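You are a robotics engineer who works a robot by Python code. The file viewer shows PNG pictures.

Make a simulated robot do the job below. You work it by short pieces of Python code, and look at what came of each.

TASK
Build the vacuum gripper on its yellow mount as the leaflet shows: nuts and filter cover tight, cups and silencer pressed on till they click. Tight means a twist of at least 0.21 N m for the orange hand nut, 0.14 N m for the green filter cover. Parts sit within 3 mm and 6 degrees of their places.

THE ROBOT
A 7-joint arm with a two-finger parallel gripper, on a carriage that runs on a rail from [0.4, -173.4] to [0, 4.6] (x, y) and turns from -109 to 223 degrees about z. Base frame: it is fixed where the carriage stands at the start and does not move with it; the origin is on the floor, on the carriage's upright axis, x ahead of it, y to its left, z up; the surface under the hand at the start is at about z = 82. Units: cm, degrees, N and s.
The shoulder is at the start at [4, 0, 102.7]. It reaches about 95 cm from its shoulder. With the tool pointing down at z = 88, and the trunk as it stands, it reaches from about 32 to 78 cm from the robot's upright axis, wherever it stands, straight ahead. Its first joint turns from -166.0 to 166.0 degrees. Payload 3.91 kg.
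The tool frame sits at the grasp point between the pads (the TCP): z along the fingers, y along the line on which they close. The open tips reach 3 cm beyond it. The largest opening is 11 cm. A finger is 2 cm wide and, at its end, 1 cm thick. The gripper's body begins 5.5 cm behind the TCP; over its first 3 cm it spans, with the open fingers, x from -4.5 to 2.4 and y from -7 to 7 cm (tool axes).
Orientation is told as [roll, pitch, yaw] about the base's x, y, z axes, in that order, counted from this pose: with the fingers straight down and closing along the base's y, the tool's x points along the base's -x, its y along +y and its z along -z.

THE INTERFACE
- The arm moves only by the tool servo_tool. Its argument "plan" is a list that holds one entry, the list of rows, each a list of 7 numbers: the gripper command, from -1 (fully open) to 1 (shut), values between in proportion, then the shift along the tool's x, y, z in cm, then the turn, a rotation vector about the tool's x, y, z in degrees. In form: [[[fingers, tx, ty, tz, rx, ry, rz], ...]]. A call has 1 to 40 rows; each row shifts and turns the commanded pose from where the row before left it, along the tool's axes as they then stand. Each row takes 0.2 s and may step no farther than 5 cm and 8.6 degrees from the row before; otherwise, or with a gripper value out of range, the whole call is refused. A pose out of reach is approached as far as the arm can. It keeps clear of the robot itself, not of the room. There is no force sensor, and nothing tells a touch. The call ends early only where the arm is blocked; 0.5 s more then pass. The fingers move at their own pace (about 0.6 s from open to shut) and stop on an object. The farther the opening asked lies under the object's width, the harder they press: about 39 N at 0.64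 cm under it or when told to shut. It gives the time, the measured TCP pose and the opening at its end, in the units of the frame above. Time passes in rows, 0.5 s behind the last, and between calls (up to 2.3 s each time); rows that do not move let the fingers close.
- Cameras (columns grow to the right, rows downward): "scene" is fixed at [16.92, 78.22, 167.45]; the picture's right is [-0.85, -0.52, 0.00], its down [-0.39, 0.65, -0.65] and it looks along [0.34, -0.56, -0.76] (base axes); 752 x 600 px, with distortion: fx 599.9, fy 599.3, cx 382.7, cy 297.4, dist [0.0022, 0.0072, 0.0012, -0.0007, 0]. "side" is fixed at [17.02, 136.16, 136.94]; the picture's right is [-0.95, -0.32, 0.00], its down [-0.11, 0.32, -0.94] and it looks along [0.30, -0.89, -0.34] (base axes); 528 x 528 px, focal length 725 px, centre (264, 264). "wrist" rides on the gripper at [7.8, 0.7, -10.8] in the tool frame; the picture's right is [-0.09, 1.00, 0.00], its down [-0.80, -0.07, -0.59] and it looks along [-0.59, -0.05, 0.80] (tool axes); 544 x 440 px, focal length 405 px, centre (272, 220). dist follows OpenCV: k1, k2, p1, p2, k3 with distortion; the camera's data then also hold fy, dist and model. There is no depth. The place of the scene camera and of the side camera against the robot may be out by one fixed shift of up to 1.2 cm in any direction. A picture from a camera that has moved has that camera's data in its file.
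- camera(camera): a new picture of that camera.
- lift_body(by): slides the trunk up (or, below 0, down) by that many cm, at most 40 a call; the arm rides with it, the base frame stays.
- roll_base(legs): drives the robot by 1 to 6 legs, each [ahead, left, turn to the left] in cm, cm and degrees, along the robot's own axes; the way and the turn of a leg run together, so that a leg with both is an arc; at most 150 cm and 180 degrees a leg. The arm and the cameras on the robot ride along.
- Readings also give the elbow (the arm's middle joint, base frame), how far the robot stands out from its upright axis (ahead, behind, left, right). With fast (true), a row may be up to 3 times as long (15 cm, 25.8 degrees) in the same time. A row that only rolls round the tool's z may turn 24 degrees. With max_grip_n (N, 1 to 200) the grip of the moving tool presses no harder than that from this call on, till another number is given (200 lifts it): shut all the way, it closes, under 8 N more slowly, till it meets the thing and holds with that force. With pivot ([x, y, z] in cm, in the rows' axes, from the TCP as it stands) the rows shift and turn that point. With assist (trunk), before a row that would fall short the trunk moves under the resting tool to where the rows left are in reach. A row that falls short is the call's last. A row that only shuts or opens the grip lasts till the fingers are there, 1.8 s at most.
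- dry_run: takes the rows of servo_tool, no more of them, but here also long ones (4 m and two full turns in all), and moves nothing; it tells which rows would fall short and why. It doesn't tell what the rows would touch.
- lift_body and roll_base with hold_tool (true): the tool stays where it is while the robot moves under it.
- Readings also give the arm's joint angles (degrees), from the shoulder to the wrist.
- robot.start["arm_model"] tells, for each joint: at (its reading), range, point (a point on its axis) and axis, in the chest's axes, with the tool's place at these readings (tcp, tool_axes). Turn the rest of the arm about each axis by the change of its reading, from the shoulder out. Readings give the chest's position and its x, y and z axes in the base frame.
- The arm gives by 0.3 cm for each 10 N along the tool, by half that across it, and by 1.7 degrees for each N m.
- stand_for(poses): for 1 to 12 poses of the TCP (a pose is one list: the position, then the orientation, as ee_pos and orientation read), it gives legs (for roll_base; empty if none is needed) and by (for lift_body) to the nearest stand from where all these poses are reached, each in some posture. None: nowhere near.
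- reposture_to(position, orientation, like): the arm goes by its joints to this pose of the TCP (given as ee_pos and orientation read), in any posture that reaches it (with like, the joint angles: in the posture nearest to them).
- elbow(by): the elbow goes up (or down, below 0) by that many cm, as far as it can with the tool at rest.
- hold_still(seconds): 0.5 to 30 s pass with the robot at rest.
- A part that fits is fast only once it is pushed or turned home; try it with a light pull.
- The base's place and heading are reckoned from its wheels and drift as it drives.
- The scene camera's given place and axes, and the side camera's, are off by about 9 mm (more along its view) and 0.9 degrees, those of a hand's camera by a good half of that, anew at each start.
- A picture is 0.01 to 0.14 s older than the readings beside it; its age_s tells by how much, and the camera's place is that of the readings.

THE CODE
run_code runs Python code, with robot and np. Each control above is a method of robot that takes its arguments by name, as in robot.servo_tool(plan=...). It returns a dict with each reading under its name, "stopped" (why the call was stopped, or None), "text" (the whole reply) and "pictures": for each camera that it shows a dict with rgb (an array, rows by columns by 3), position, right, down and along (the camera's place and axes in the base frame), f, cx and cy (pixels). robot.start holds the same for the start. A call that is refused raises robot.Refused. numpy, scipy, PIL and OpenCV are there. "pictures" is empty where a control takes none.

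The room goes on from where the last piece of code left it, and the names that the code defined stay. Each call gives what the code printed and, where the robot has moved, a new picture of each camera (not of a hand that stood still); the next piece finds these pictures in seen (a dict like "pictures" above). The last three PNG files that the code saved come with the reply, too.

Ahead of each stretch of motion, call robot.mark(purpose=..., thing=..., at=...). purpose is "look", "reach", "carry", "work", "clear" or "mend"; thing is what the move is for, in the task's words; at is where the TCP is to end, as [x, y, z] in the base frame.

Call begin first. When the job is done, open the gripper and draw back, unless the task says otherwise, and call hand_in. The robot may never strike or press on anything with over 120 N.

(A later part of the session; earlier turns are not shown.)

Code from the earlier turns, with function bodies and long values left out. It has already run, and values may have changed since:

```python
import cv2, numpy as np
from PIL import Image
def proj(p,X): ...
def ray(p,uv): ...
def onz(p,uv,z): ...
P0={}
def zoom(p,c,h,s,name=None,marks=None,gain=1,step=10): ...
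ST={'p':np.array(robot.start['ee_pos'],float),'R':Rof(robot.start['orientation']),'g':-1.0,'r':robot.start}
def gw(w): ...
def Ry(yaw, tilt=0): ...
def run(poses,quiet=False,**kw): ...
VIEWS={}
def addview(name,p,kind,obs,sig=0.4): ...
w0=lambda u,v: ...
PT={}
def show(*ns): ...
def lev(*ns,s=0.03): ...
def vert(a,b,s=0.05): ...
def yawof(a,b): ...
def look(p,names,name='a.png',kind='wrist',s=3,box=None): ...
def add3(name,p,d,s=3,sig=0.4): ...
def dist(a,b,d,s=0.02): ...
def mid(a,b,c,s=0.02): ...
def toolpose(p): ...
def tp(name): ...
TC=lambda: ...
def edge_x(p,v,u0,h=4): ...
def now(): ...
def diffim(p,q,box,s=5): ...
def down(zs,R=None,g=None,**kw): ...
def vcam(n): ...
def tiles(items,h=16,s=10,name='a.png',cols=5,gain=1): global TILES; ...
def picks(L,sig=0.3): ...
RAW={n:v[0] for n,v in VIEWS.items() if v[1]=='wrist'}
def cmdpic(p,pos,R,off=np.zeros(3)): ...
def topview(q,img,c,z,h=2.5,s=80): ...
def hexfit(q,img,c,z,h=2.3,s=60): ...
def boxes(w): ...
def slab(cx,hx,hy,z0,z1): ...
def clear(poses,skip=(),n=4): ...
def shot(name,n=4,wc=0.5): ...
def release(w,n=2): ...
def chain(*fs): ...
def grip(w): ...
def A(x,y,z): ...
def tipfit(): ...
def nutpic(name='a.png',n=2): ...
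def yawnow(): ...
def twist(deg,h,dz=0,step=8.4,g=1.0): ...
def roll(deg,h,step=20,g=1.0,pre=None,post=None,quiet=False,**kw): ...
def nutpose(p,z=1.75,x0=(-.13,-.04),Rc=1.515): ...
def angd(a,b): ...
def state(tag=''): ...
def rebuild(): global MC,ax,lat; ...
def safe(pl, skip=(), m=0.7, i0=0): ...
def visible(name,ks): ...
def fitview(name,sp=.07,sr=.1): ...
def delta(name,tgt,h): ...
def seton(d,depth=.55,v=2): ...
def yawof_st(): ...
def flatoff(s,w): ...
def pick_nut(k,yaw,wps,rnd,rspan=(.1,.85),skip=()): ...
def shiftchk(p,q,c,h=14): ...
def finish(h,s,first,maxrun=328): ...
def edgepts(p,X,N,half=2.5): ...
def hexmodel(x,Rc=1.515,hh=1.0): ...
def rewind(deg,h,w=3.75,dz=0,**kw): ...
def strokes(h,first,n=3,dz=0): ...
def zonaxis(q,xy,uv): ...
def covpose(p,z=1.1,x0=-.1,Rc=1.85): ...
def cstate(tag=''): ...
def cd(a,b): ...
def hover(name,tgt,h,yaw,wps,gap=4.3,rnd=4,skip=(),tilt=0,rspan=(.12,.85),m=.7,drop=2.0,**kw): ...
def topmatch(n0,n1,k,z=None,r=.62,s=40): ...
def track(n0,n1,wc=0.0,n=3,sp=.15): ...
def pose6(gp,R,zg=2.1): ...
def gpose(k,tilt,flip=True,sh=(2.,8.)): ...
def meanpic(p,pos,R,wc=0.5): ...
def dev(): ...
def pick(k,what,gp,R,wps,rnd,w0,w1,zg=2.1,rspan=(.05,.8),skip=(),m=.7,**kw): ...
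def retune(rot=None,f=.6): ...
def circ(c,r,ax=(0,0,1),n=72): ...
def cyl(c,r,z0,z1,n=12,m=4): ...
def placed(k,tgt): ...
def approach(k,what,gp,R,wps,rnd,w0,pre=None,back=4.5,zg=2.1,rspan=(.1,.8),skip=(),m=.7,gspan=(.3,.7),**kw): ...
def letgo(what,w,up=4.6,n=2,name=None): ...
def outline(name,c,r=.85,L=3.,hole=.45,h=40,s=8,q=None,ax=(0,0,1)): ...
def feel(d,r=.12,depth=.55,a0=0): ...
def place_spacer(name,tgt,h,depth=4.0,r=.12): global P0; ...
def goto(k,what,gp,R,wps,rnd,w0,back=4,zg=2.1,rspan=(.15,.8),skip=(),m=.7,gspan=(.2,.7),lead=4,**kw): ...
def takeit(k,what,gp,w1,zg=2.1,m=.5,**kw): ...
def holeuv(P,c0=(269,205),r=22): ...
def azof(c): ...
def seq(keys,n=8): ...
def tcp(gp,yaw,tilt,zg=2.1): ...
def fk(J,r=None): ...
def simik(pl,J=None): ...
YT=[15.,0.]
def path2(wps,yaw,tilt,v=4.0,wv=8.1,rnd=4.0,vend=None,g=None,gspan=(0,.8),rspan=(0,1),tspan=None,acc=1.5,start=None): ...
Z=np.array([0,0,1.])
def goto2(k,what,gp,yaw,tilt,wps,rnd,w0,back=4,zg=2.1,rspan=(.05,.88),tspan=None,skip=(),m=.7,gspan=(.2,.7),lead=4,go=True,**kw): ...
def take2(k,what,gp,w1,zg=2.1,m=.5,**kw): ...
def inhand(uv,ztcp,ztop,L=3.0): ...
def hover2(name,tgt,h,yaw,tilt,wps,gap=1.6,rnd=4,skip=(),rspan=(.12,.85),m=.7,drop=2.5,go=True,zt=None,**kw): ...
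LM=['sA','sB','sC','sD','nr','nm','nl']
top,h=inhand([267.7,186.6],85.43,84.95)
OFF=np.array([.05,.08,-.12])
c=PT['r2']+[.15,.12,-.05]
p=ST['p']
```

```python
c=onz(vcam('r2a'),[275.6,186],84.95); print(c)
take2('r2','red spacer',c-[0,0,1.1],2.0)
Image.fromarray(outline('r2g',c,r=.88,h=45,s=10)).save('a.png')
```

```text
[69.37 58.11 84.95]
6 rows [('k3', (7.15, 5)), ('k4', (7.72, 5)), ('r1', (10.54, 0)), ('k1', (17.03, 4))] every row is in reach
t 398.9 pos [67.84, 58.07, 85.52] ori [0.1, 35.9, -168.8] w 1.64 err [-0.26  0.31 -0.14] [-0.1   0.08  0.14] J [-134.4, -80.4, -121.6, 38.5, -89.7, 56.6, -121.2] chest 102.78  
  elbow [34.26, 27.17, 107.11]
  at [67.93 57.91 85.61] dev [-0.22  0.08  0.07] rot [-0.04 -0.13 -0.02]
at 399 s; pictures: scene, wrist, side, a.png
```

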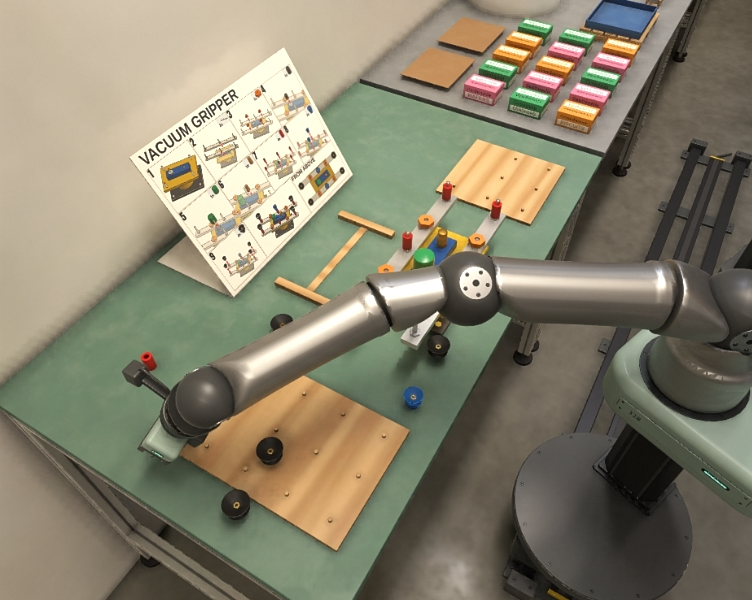

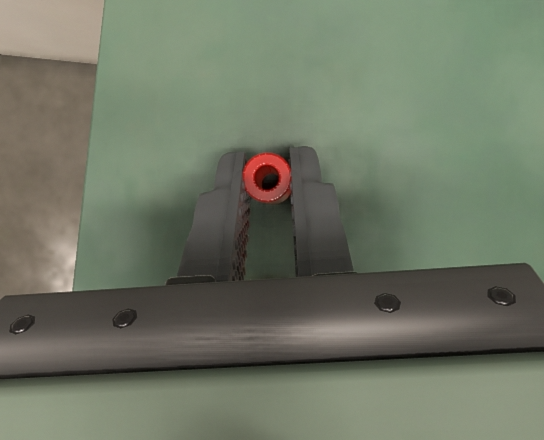

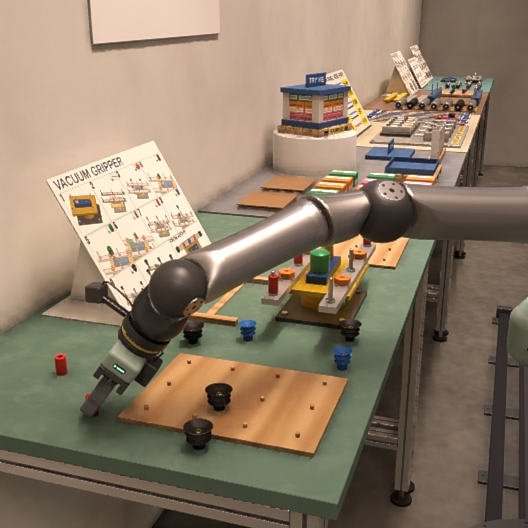

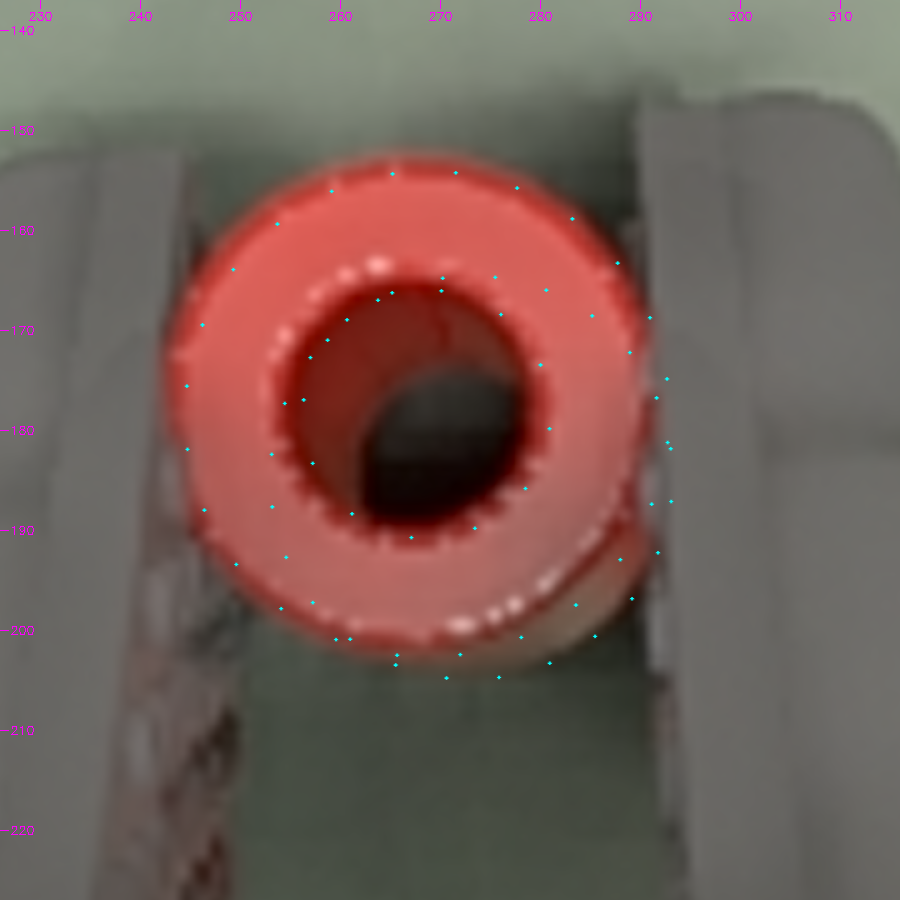

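```python
top,h=inhand([266.9,177.3],85.56,84.95); print(top,h,proj(TC(),h))
for yw in (160,150,140):
    S=PT['nm']+[0,0,-4]-Ry(yw,-36)@h; print(yw,clear([(S,Ry(yw,-36),gw(3.2))],['NM'],4))
p=ST['p']; robot.mark(purpose='carry',thing='red spacer',at=[41.4,10.2,94.0])
hover2('R2h','nm',h,148,-36,[p+[-2,-2,13],[50,36,103],[42.5,18,103]],rnd=[7,10,7],skip=['r2'],gap=1.4)
tiles(visible('R2h',LM),h=16,s=10,cols=4); Image.fromarray(zoom(RAW['R2h'],(270,182),(32,32),14,marks=np.vstack([proj(TC(),circ(h,.44,ST['R'].T@Z,16)),proj(vcam('R2h'),PT['nm'])]))).save('b.png')
```

```text
[ 0.77 -0.03  1.31] [-0.99 -0.03  3.74] [[271.68 183.78]]
160 [('barN', (1.08, 0)), ('cover', (1.62, 1)), ('block', (1.9, 1)), ('plate', (2.26, 0))]
150 [('barN', (1.07, 0)), ('cover', (1.52, 1)), ('block', (1.67, 1)), ('plate', (2.27, 0))]
140 [('barN', (1.07, 0)), ('block', (1.48, 1)), ('cover', (1.59, 3)), ('plate', (2.27, 0))]
23 rows [('NM', (2.16, 1)), ('cover', (3.71, 1)), ('sil', (5.61, 0)), ('block', (6.33, 1))] every row is in reach
lowest point of the part on the way [[68.0, 57.0, 90.0], [63.0, 50.0, 96.0], [56.0, 41.0, 98.0], [50.0, 31.0, 99.0], [45.0, 20.0, 99.0], [43.0, 11.0, 98.0], [42.0, 10.0, 96.0]]
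t 403.8 pos [41.33, 10.2, 99.42] ori [-0.2, 36.0, 148.2] w 1.65 err [ 0.22 -0.12 -0.18] [ 0.14 -0.09  0.32] J [-40.6, -10.6, -91.0, 138.2, -71.6, 39.3, -72.8] chest 102.71  
  elbow [7.46, 3.29, 139.99]
  at [41.37 10.23 99.52] dev [ 0.21 -0.17  0.04] rot [ 0.08 -0.09  0.25]
at 404 s; pictures: scene, wrist, side, a.png, b.png
```

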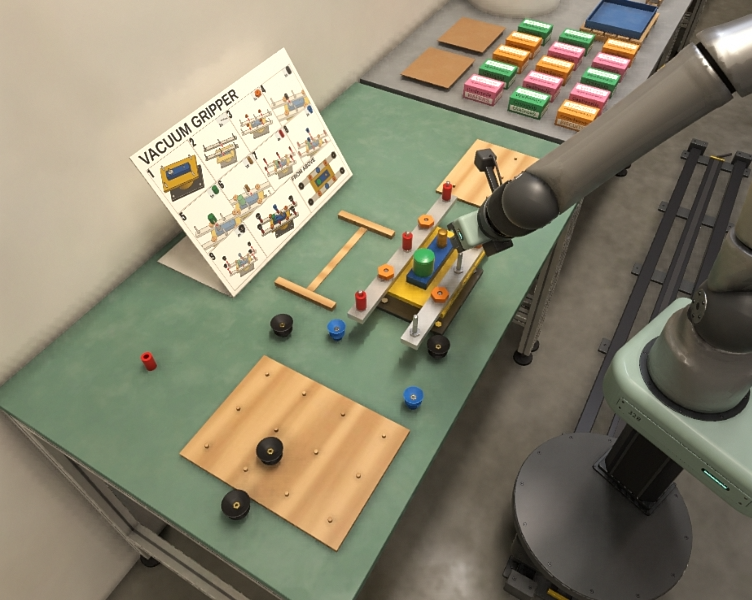

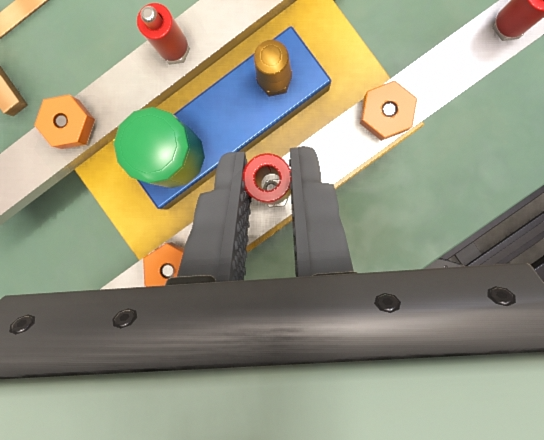

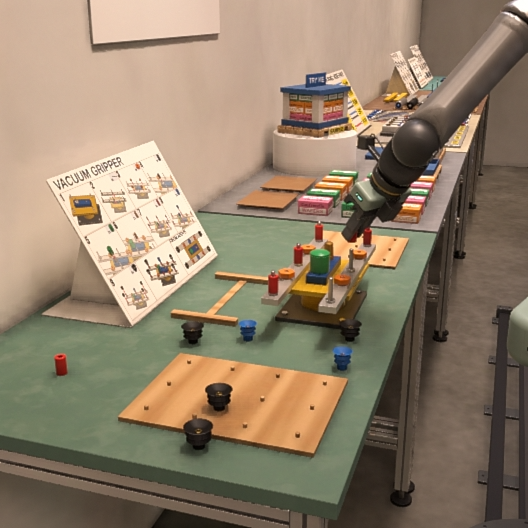

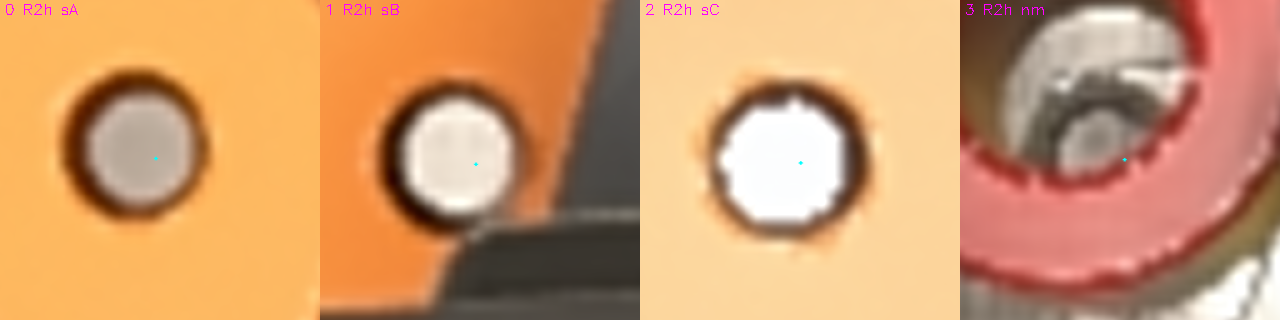

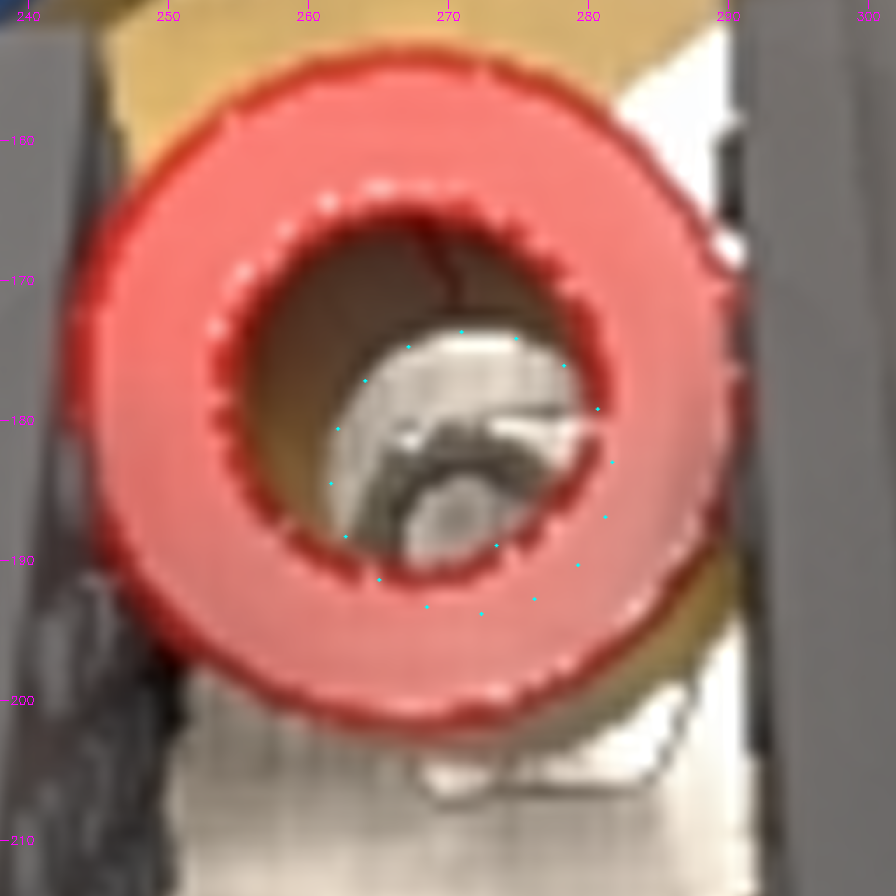

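```python
picks([(139,148),(458,155),(783,163),(1106,152)])
print(place_spacer('R2h','nm',h,r=.08))
```

```text
dv [-0.06 -0.04  0.02 -0.07  0.05  0.1 ] res {'sA': [0.1, 0.1], 'sB': [-0.0, 0.1], 'sC': [0.0, -0.3], 'nm': [-0.1, 0.1]}
delta [-0.03  0.13 -1.44]
true-cmd [ 0.08 -0.05 -0.08]
t 406.2 pos [41.18, 10.47, 97.49] ori [-0.2, 36.2, 148.2] w 1.65 err [ 0.1   0.03 -0.12] [ 0.03 -0.26  0.32] J [-51.4, -14.0, -100.5, 139.6, -78.6, 41.2, -65.4] chest 102.71  
  at [41.23 10.44 97.54] dev [ 0.09 -0.08  0.05] rot [-0.03 -0.18  0.38]
  at [41.33 10.48 94.14] dev [ 0.2  -0.04  0.1 ] rot [ 0.14 -0.07  0.31]
True
at 407 s; pictures: scene, wrist, side, b.png
```

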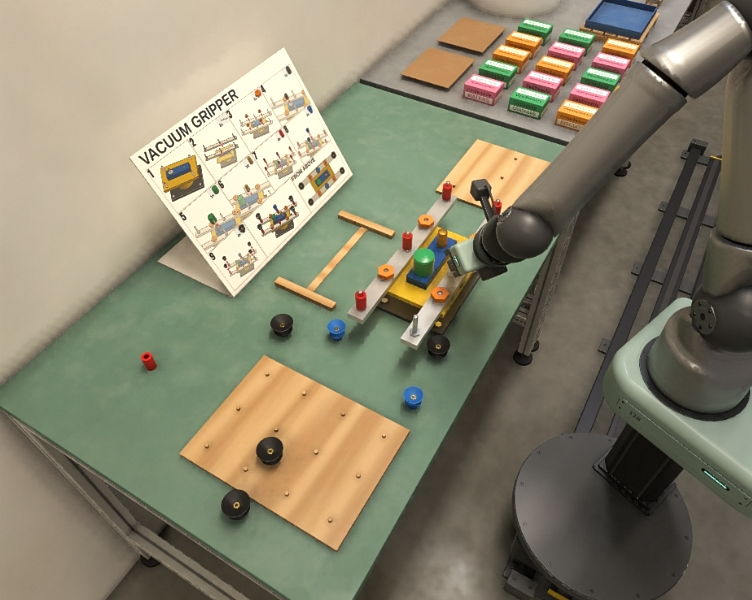

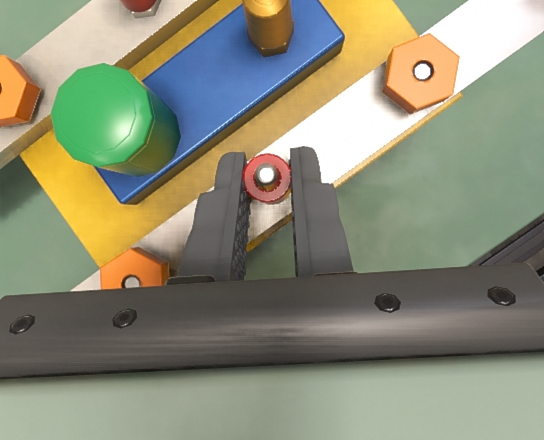

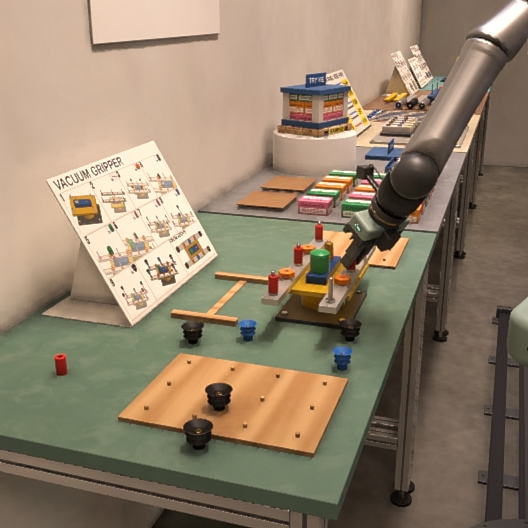

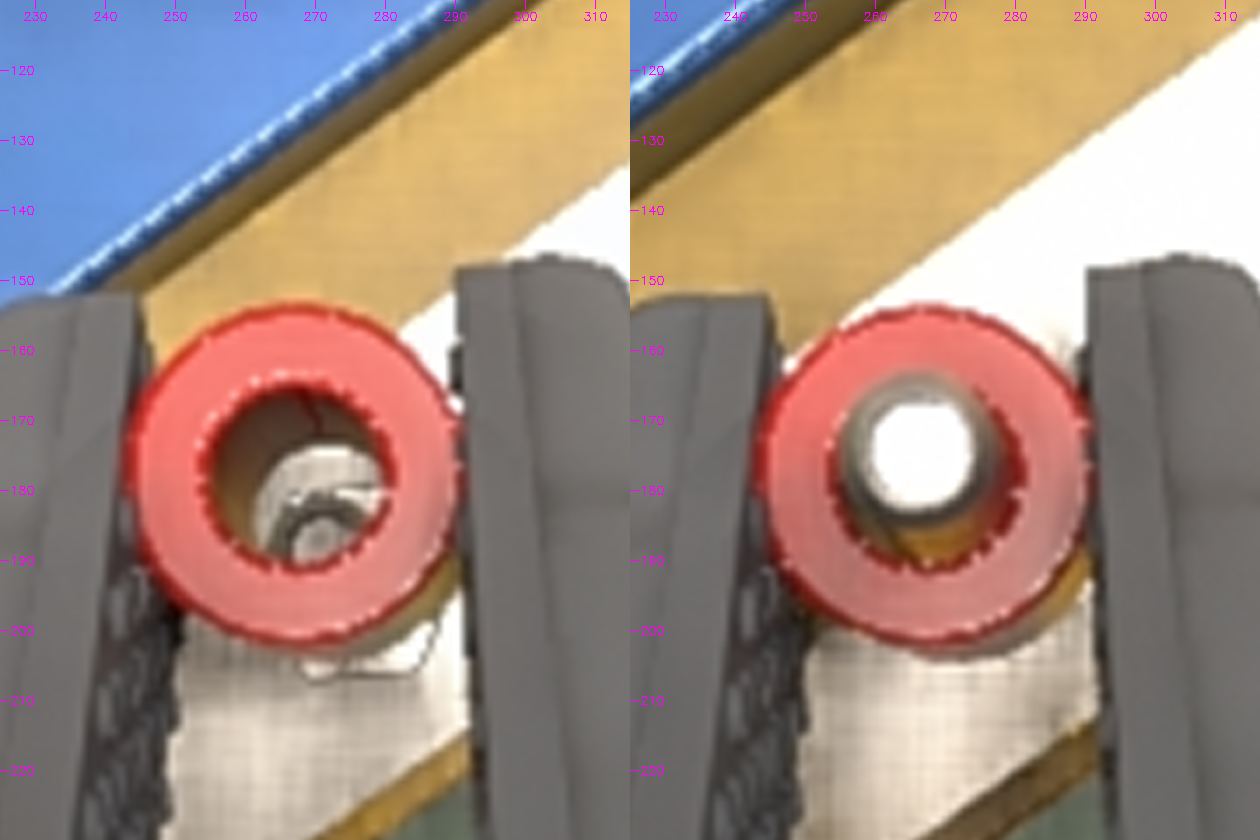

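```python
placed('r2','nm'); OFF=np.array([-.05,.1,-.1])
letgo('red spacer',3.2,up=5,name='R2r')
c=PT['r1']+[.15,.05,-.05]; p=ST['p']
goto2('r1','red spacer',c-[0,0,1.05],187,-51,[p+[2,4,2.8],[59,33,101]],[3,10],3.4,rspan=(.15,.85))
Image.fromarray(np.hstack([outline('R2r',np.r_[PT['nm'][:2],93.55]),outline('r1a',c,r=.88)])).save('a.png')
```

```text
t 409.1 pos [41.15, 10.41, 98.96] ori [-0.2, 36.0, 148.1] w 3.21 err [ 0.07 -0.03 -0.2 ] [ 0.14 -0.09  0.22] J [-44.4, -9.3, -95.2, 138.6, -71.7, 37.8, -71.9] chest 102.7  
18 rows [('r1', (1.68, 1)), ('NM', (2.37, 0)), ('cover', (3.1, 1)), ('FL', (4.02, 1))] every row is in reach
t 413.2 pos [78.79, 48.87, 89.2] ori [-0.3, 50.8, -173.4] w 3.32 err [-0.26  0.35 -0.1 ] [ 0.16  0.22 -0.17] J [-127.1, -80.3, -124.3, 36.0, -100.6, 45.4, -117.1] chest 102.71  
  elbow [36.28, 22.78, 107.05]
  at [78.84 48.71 89.32] dev [-0.16  0.09  0.12] rot [ 0.09  0.1  -0.04]
at 413 s; pictures: scene, wrist, side, a.png
```

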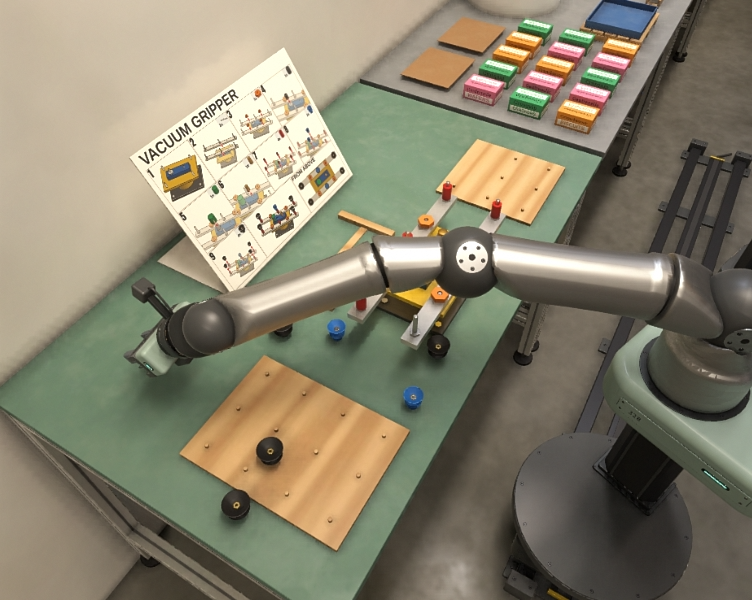

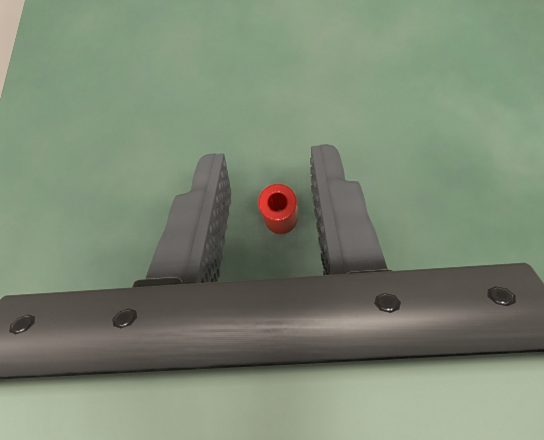

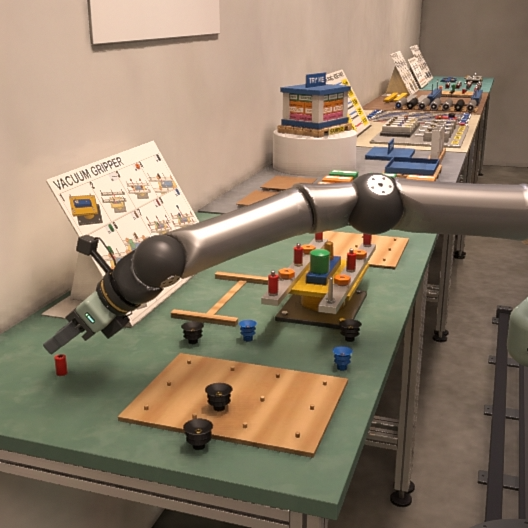

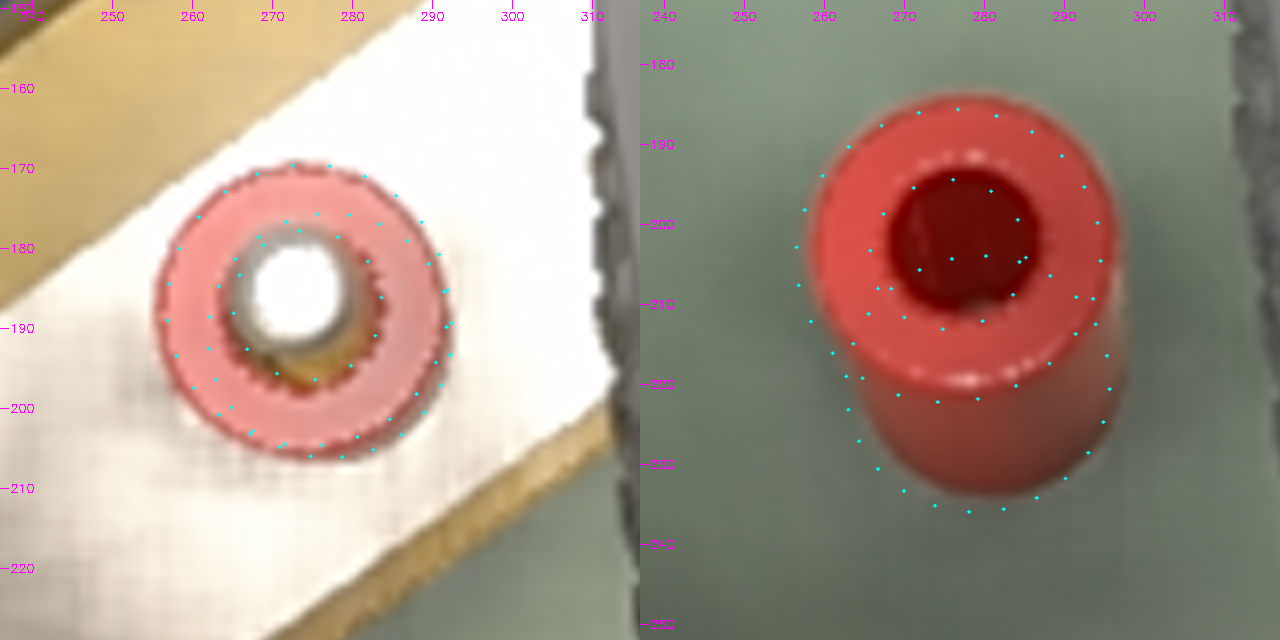

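```python
c=onz(vcam('r1a'),[277.6,201.8],84.95); print(c); OFF=np.array([-.13,.14,-.08])
take2('r1','red spacer',c-[0,0,1.1],2.0,zg=1.95)
Image.fromarray(outline('r1g',c,r=.88,h=45,s=10)).save('a.png')
```

```text
[80.73 48.76 84.95]
6 rows [('k1', (9.49, 4)), ('k3', (11.2, 7)), ('leaf', (12.97, 4)), ('k4', (15.59, 7))] every row is in reach
t 415.2 pos [79.17, 48.88, 85.03] ori [-0.3, 50.9, -173.3] w 1.61 err [-0.17  0.48 -0.11] [ 0.18  0.12 -0.07] J [-128.7, -84.3, -126.3, 32.2, -100.8, 42.4, -116.5] chest 102.71  
  elbow [36.15, 24.01, 104.2]
  at [79.23 48.66 85.13] dev [0.01 0.12 0.07] rot [ 0.07 -0.    0.02]
at 415 s; pictures: scene, wrist, side, a.png
```

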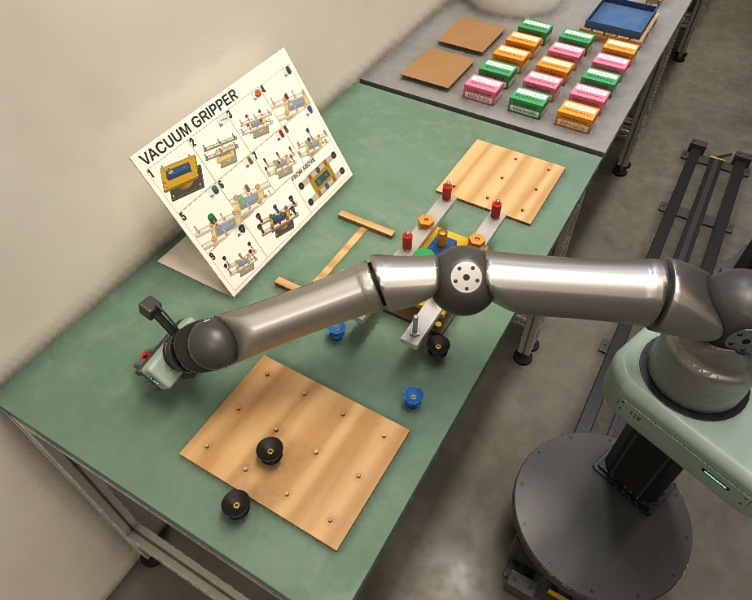

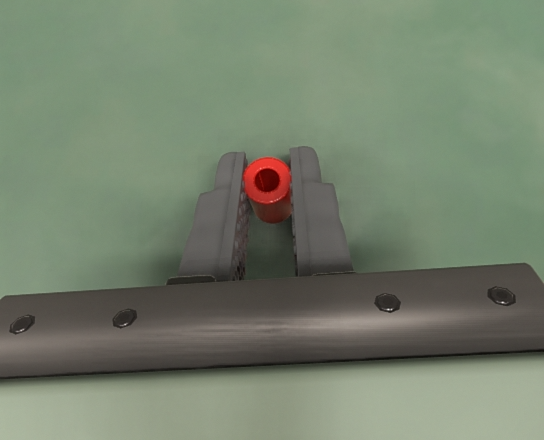

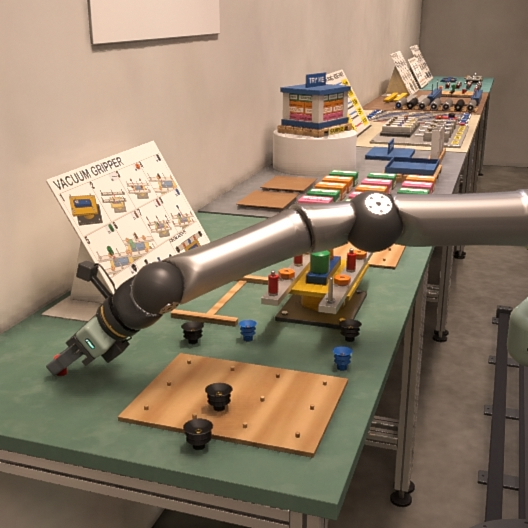

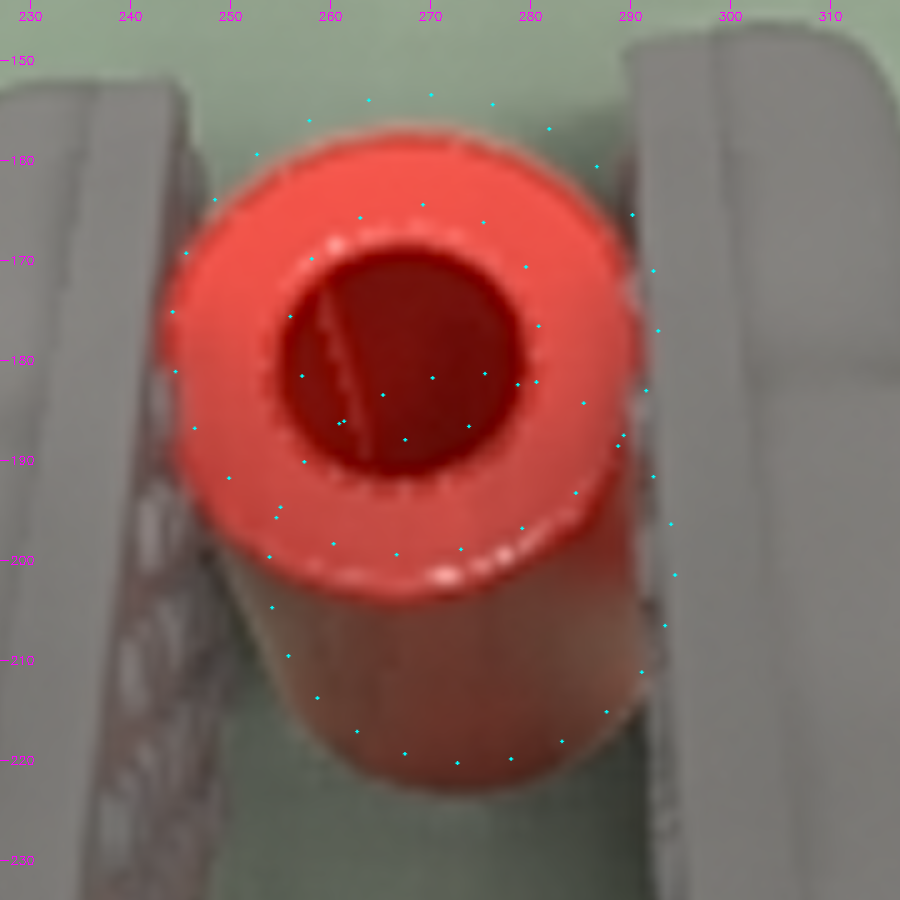

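```python
top,h=inhand([267.1,180.2],85.08,84.95); up=ST['R'].T@Z; print(top,h,proj(TC(),circ(h,.88,up))[:,1].max())
print([(g,proj(TC(),h-up*g).round(1)) for g in (3,4,5,6)])
OFF=np.array([.05,0,-.1])
S=PT['nl']+[0,0,-4]-Ry(148,-51)@h; print(clear([(S,Ry(148,-51),gw(3.4))],['NL'],4))
p=ST['p']; robot.mark(purpose='carry',thing='red spacer',at=[41.0,26.6,93.7])
hover2('R1h','nl',h,148,-51,[p+[-3,-1,13],[55,37,105]],rnd=[7,10],skip=['r1'],gap=5,drop=1.5)
LM=['sA','sB','sC','sD','nl','fl']
tiles(visible('R1h',LM),h=16,s=10,cols=4); Image.fromarray(zoom(RAW['R1h'],(270,200),(32,48),10,marks=np.vstack([proj(TC(),circ(h,.88,up,16)),proj(TC(),circ(top,.88,up,16)),proj(vcam('R1h'),PT['nl'])]))).save('b.png')
```

```text
[ 0.75 -0.02  1.14] [-1.58 -0.02  3.02] 223.90029309976853
[(3, array([[277.2, 221.1]])), (4, array([[278.4, 225.8]])), (5, array([[279.5, 230. ]])), (6, array([[280.4, 233.9]]))]
[('barN', (0.93, 0)), ('n3', (4.13, 0)), ('plate', (4.7, 0)), ('k2', (5.33, 0))]
20 rows [('NL', (5.56, 1)), ('FL', (8.85, 0)), ('k1', (10.0, 4)), ('barN', (10.03, 1))] every row is in reach
lowest point of the part on the way [[79.0, 48.0, 89.0], [71.0, 44.0, 97.0], [61.0, 39.0, 100.0], [52.0, 33.0, 102.0], [44.0, 27.0, 101.0], [42.0, 26.0, 100.0]]
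t 419.7 pos [41.26, 26.45, 102.56] ori [0.3, 51.0, 148.4] w 1.61 err [ 0.08  0.05 -0.14] [-0.16  0.1   0.17] J [-94.3, -23.6, -110.1, 127.4, -80.7, 75.2, -48.0] chest 102.68  
  elbow [18.12, 7.69, 136.79]
  at [ 41.33  26.33 102.58] dev [ 0.1  -0.07 -0.02] rot [-0.33  0.03 -0.01]
at 420 s; pictures: scene, wrist, side, a.png, b.png
```

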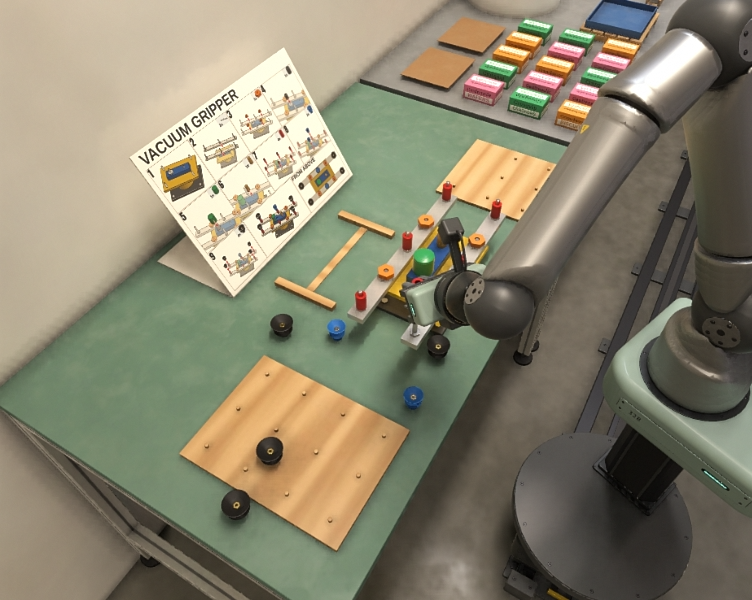

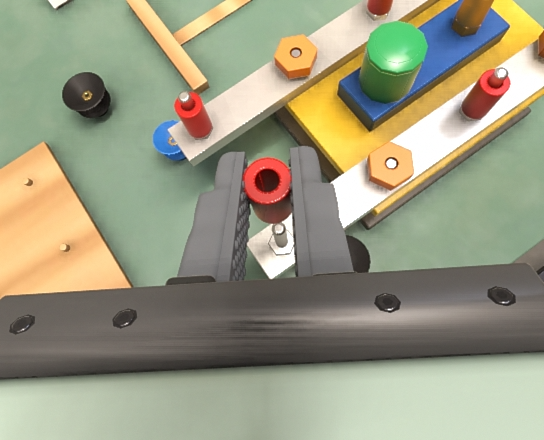

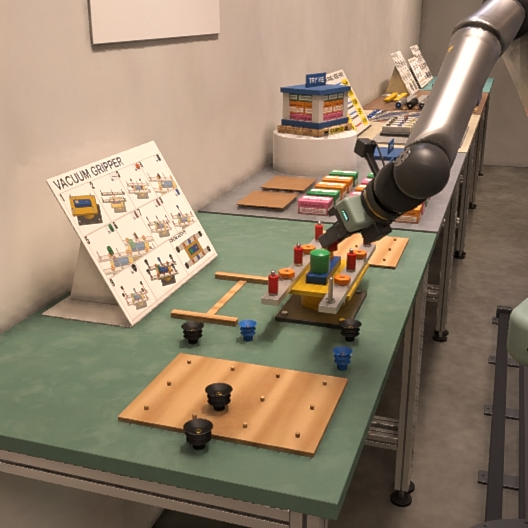

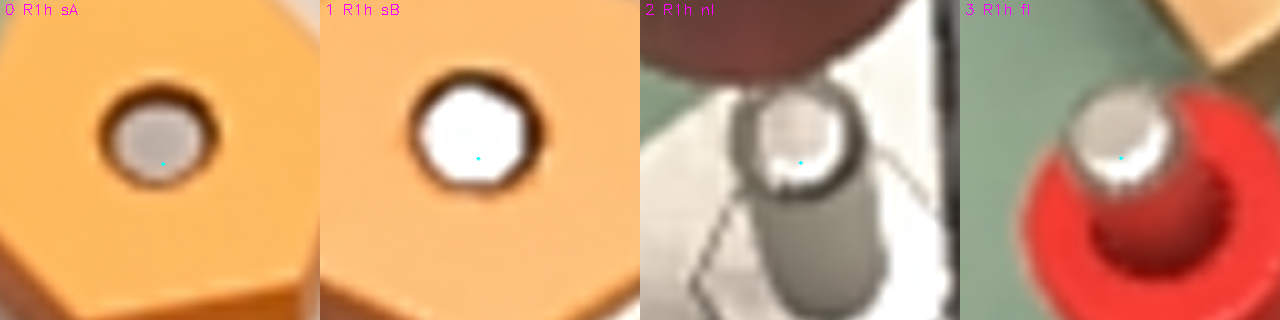

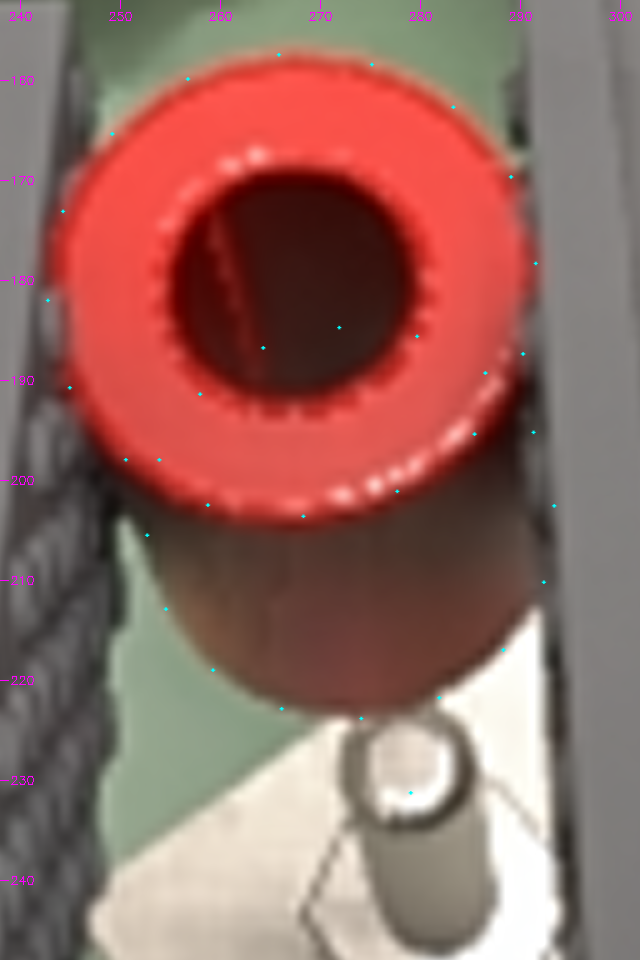

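```python
picks([(158,142),(472,136),(797,133),(1115,133)])
print(place_spacer('R1h','nl',h,r=.11))
```

```text
dv [-0.12  0.07 -0.02 -0.    0.05 -0.01] res {'sA': [0.0, 0.0], 'sB': [0.1, -0.2], 'nl': [-0.2, 0.2], 'fl': [0.1, 0.0]}
delta [ 0.09 -0.03 -4.97]
true-cmd [-0.03  0.03 -0.13]
t 422.7 pos [41.35, 26.47, 97.2] ori [0.3, 51.0, 148.4] w 1.61 err [0.08 0.11 0.02] [-0.16  0.1   0.17] J [-100.4, -31.7, -116.1, 129.8, -88.0, 77.9, -39.3] chest 102.68  
  at [41.47 26.35 97.24] dev [ 0.15 -0.02  0.17] rot [-0.23  0.04  0.05]
did not enter
False
at 423 s; pictures: scene, wrist, side
```

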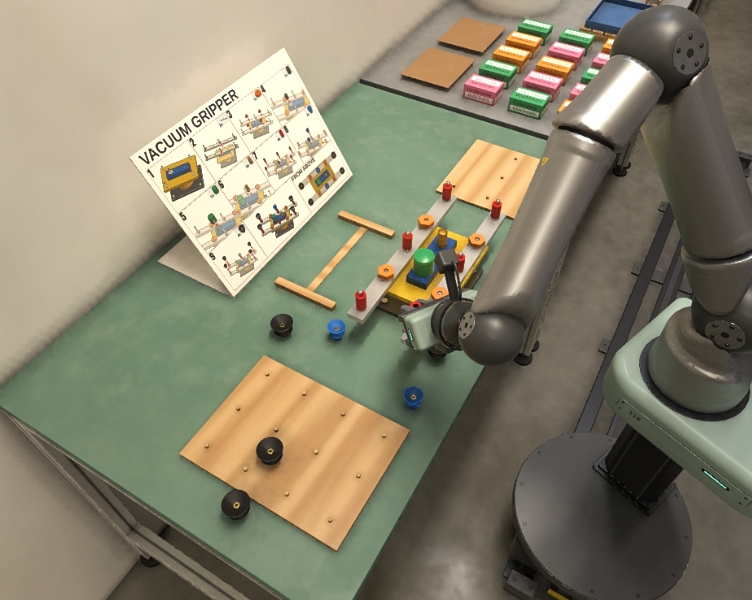

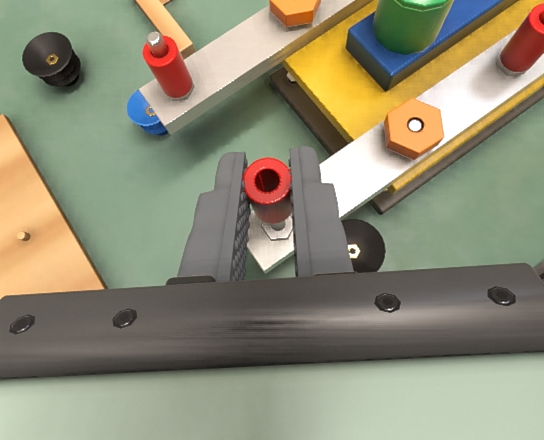

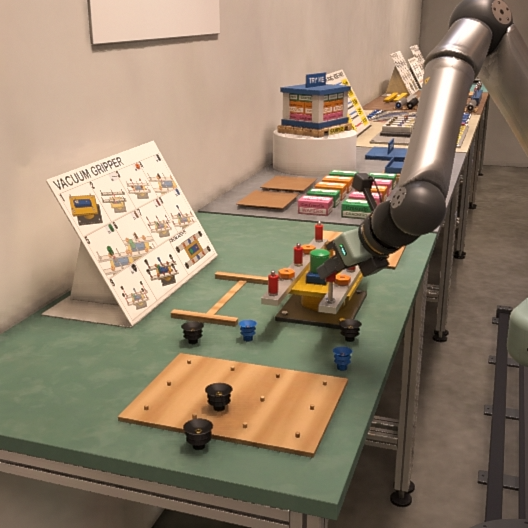

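```python
a,b=track('R1h','R1i'); print('bottom',a+b@h,'stem',PT['nl'],onz(vcam('R1h'),VIEWS['R1h'][2]['nl'][0],94.47))
Image.fromarray(np.hstack([zoom(RAW[n],(270,200),(32,48),10,marks=np.vstack([proj(TC(),circ(h,.88,up,16)),proj(TC(),circ(top,.88,up,16))])) for n in('R1h','R1i')])).save('b.png')
```

```text
match {'sB': 0.97, 'nl': 0.36, 'fl': 0.59} dv [-0.19  0.05 -0.07  0.02  0.04 -0.01] res {'sB': [0.0, 0.1]}
  true [41.27 26.4  97.17] true-cmd [-0.05  0.04  0.1 ]
bottom [42.43 25.7  94.05] stem [42.39 25.7  94.47] [42.39 25.69 94.47]
at 423 s; pictures: b.png
```

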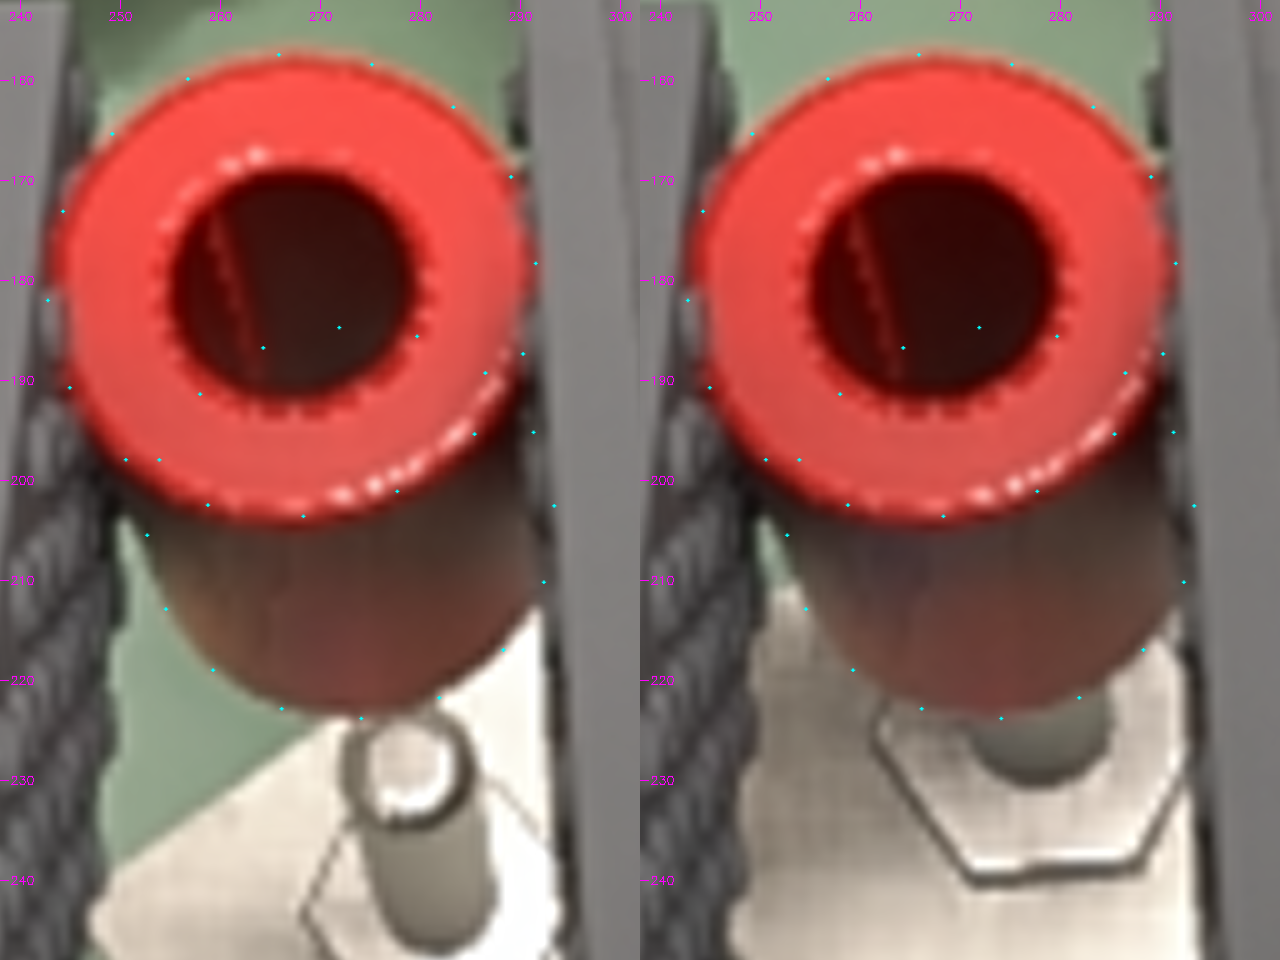

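```python
down([P0[2]-z for z in(1.0,1.9,2.8,3.5,3.9,4.1)]); dev(); a,b=track('R1h','R1j'); print('bottom',a+b@h)
Image.fromarray(np.hstack([zoom(RAW[n],(270,190),(32,48),10) for n in('R1i','R1j')])).save('b.png')
```

```text
t 424.3 pos [41.35, 26.39, 93.75] ori [0.1, 51.6, 148.0] w 1.61 err [0.08 0.03 0.12] [-0.37 -0.48 -0.08] J [-104.7, -36.3, -120.9, 130.8, -92.5, 79.3, -33.7] chest 102.73  
  at [41.34 26.39 93.76] dev [0.02 0.02 0.23] rot [-0.47 -0.47 -0.02]
  match {'sB': 0.97, 'nl': 0.51} dv [-0.08 -0.01 -0.02 -0.    0.01 -0.01] res {'sB': [0.0, 0.0]}
  true [41.26 26.38 93.74] true-cmd [-0.07  0.01  0.21]
bottom [42.44 25.65 90.63]
at 424 s; pictures: scene, wrist, side, b.png
```

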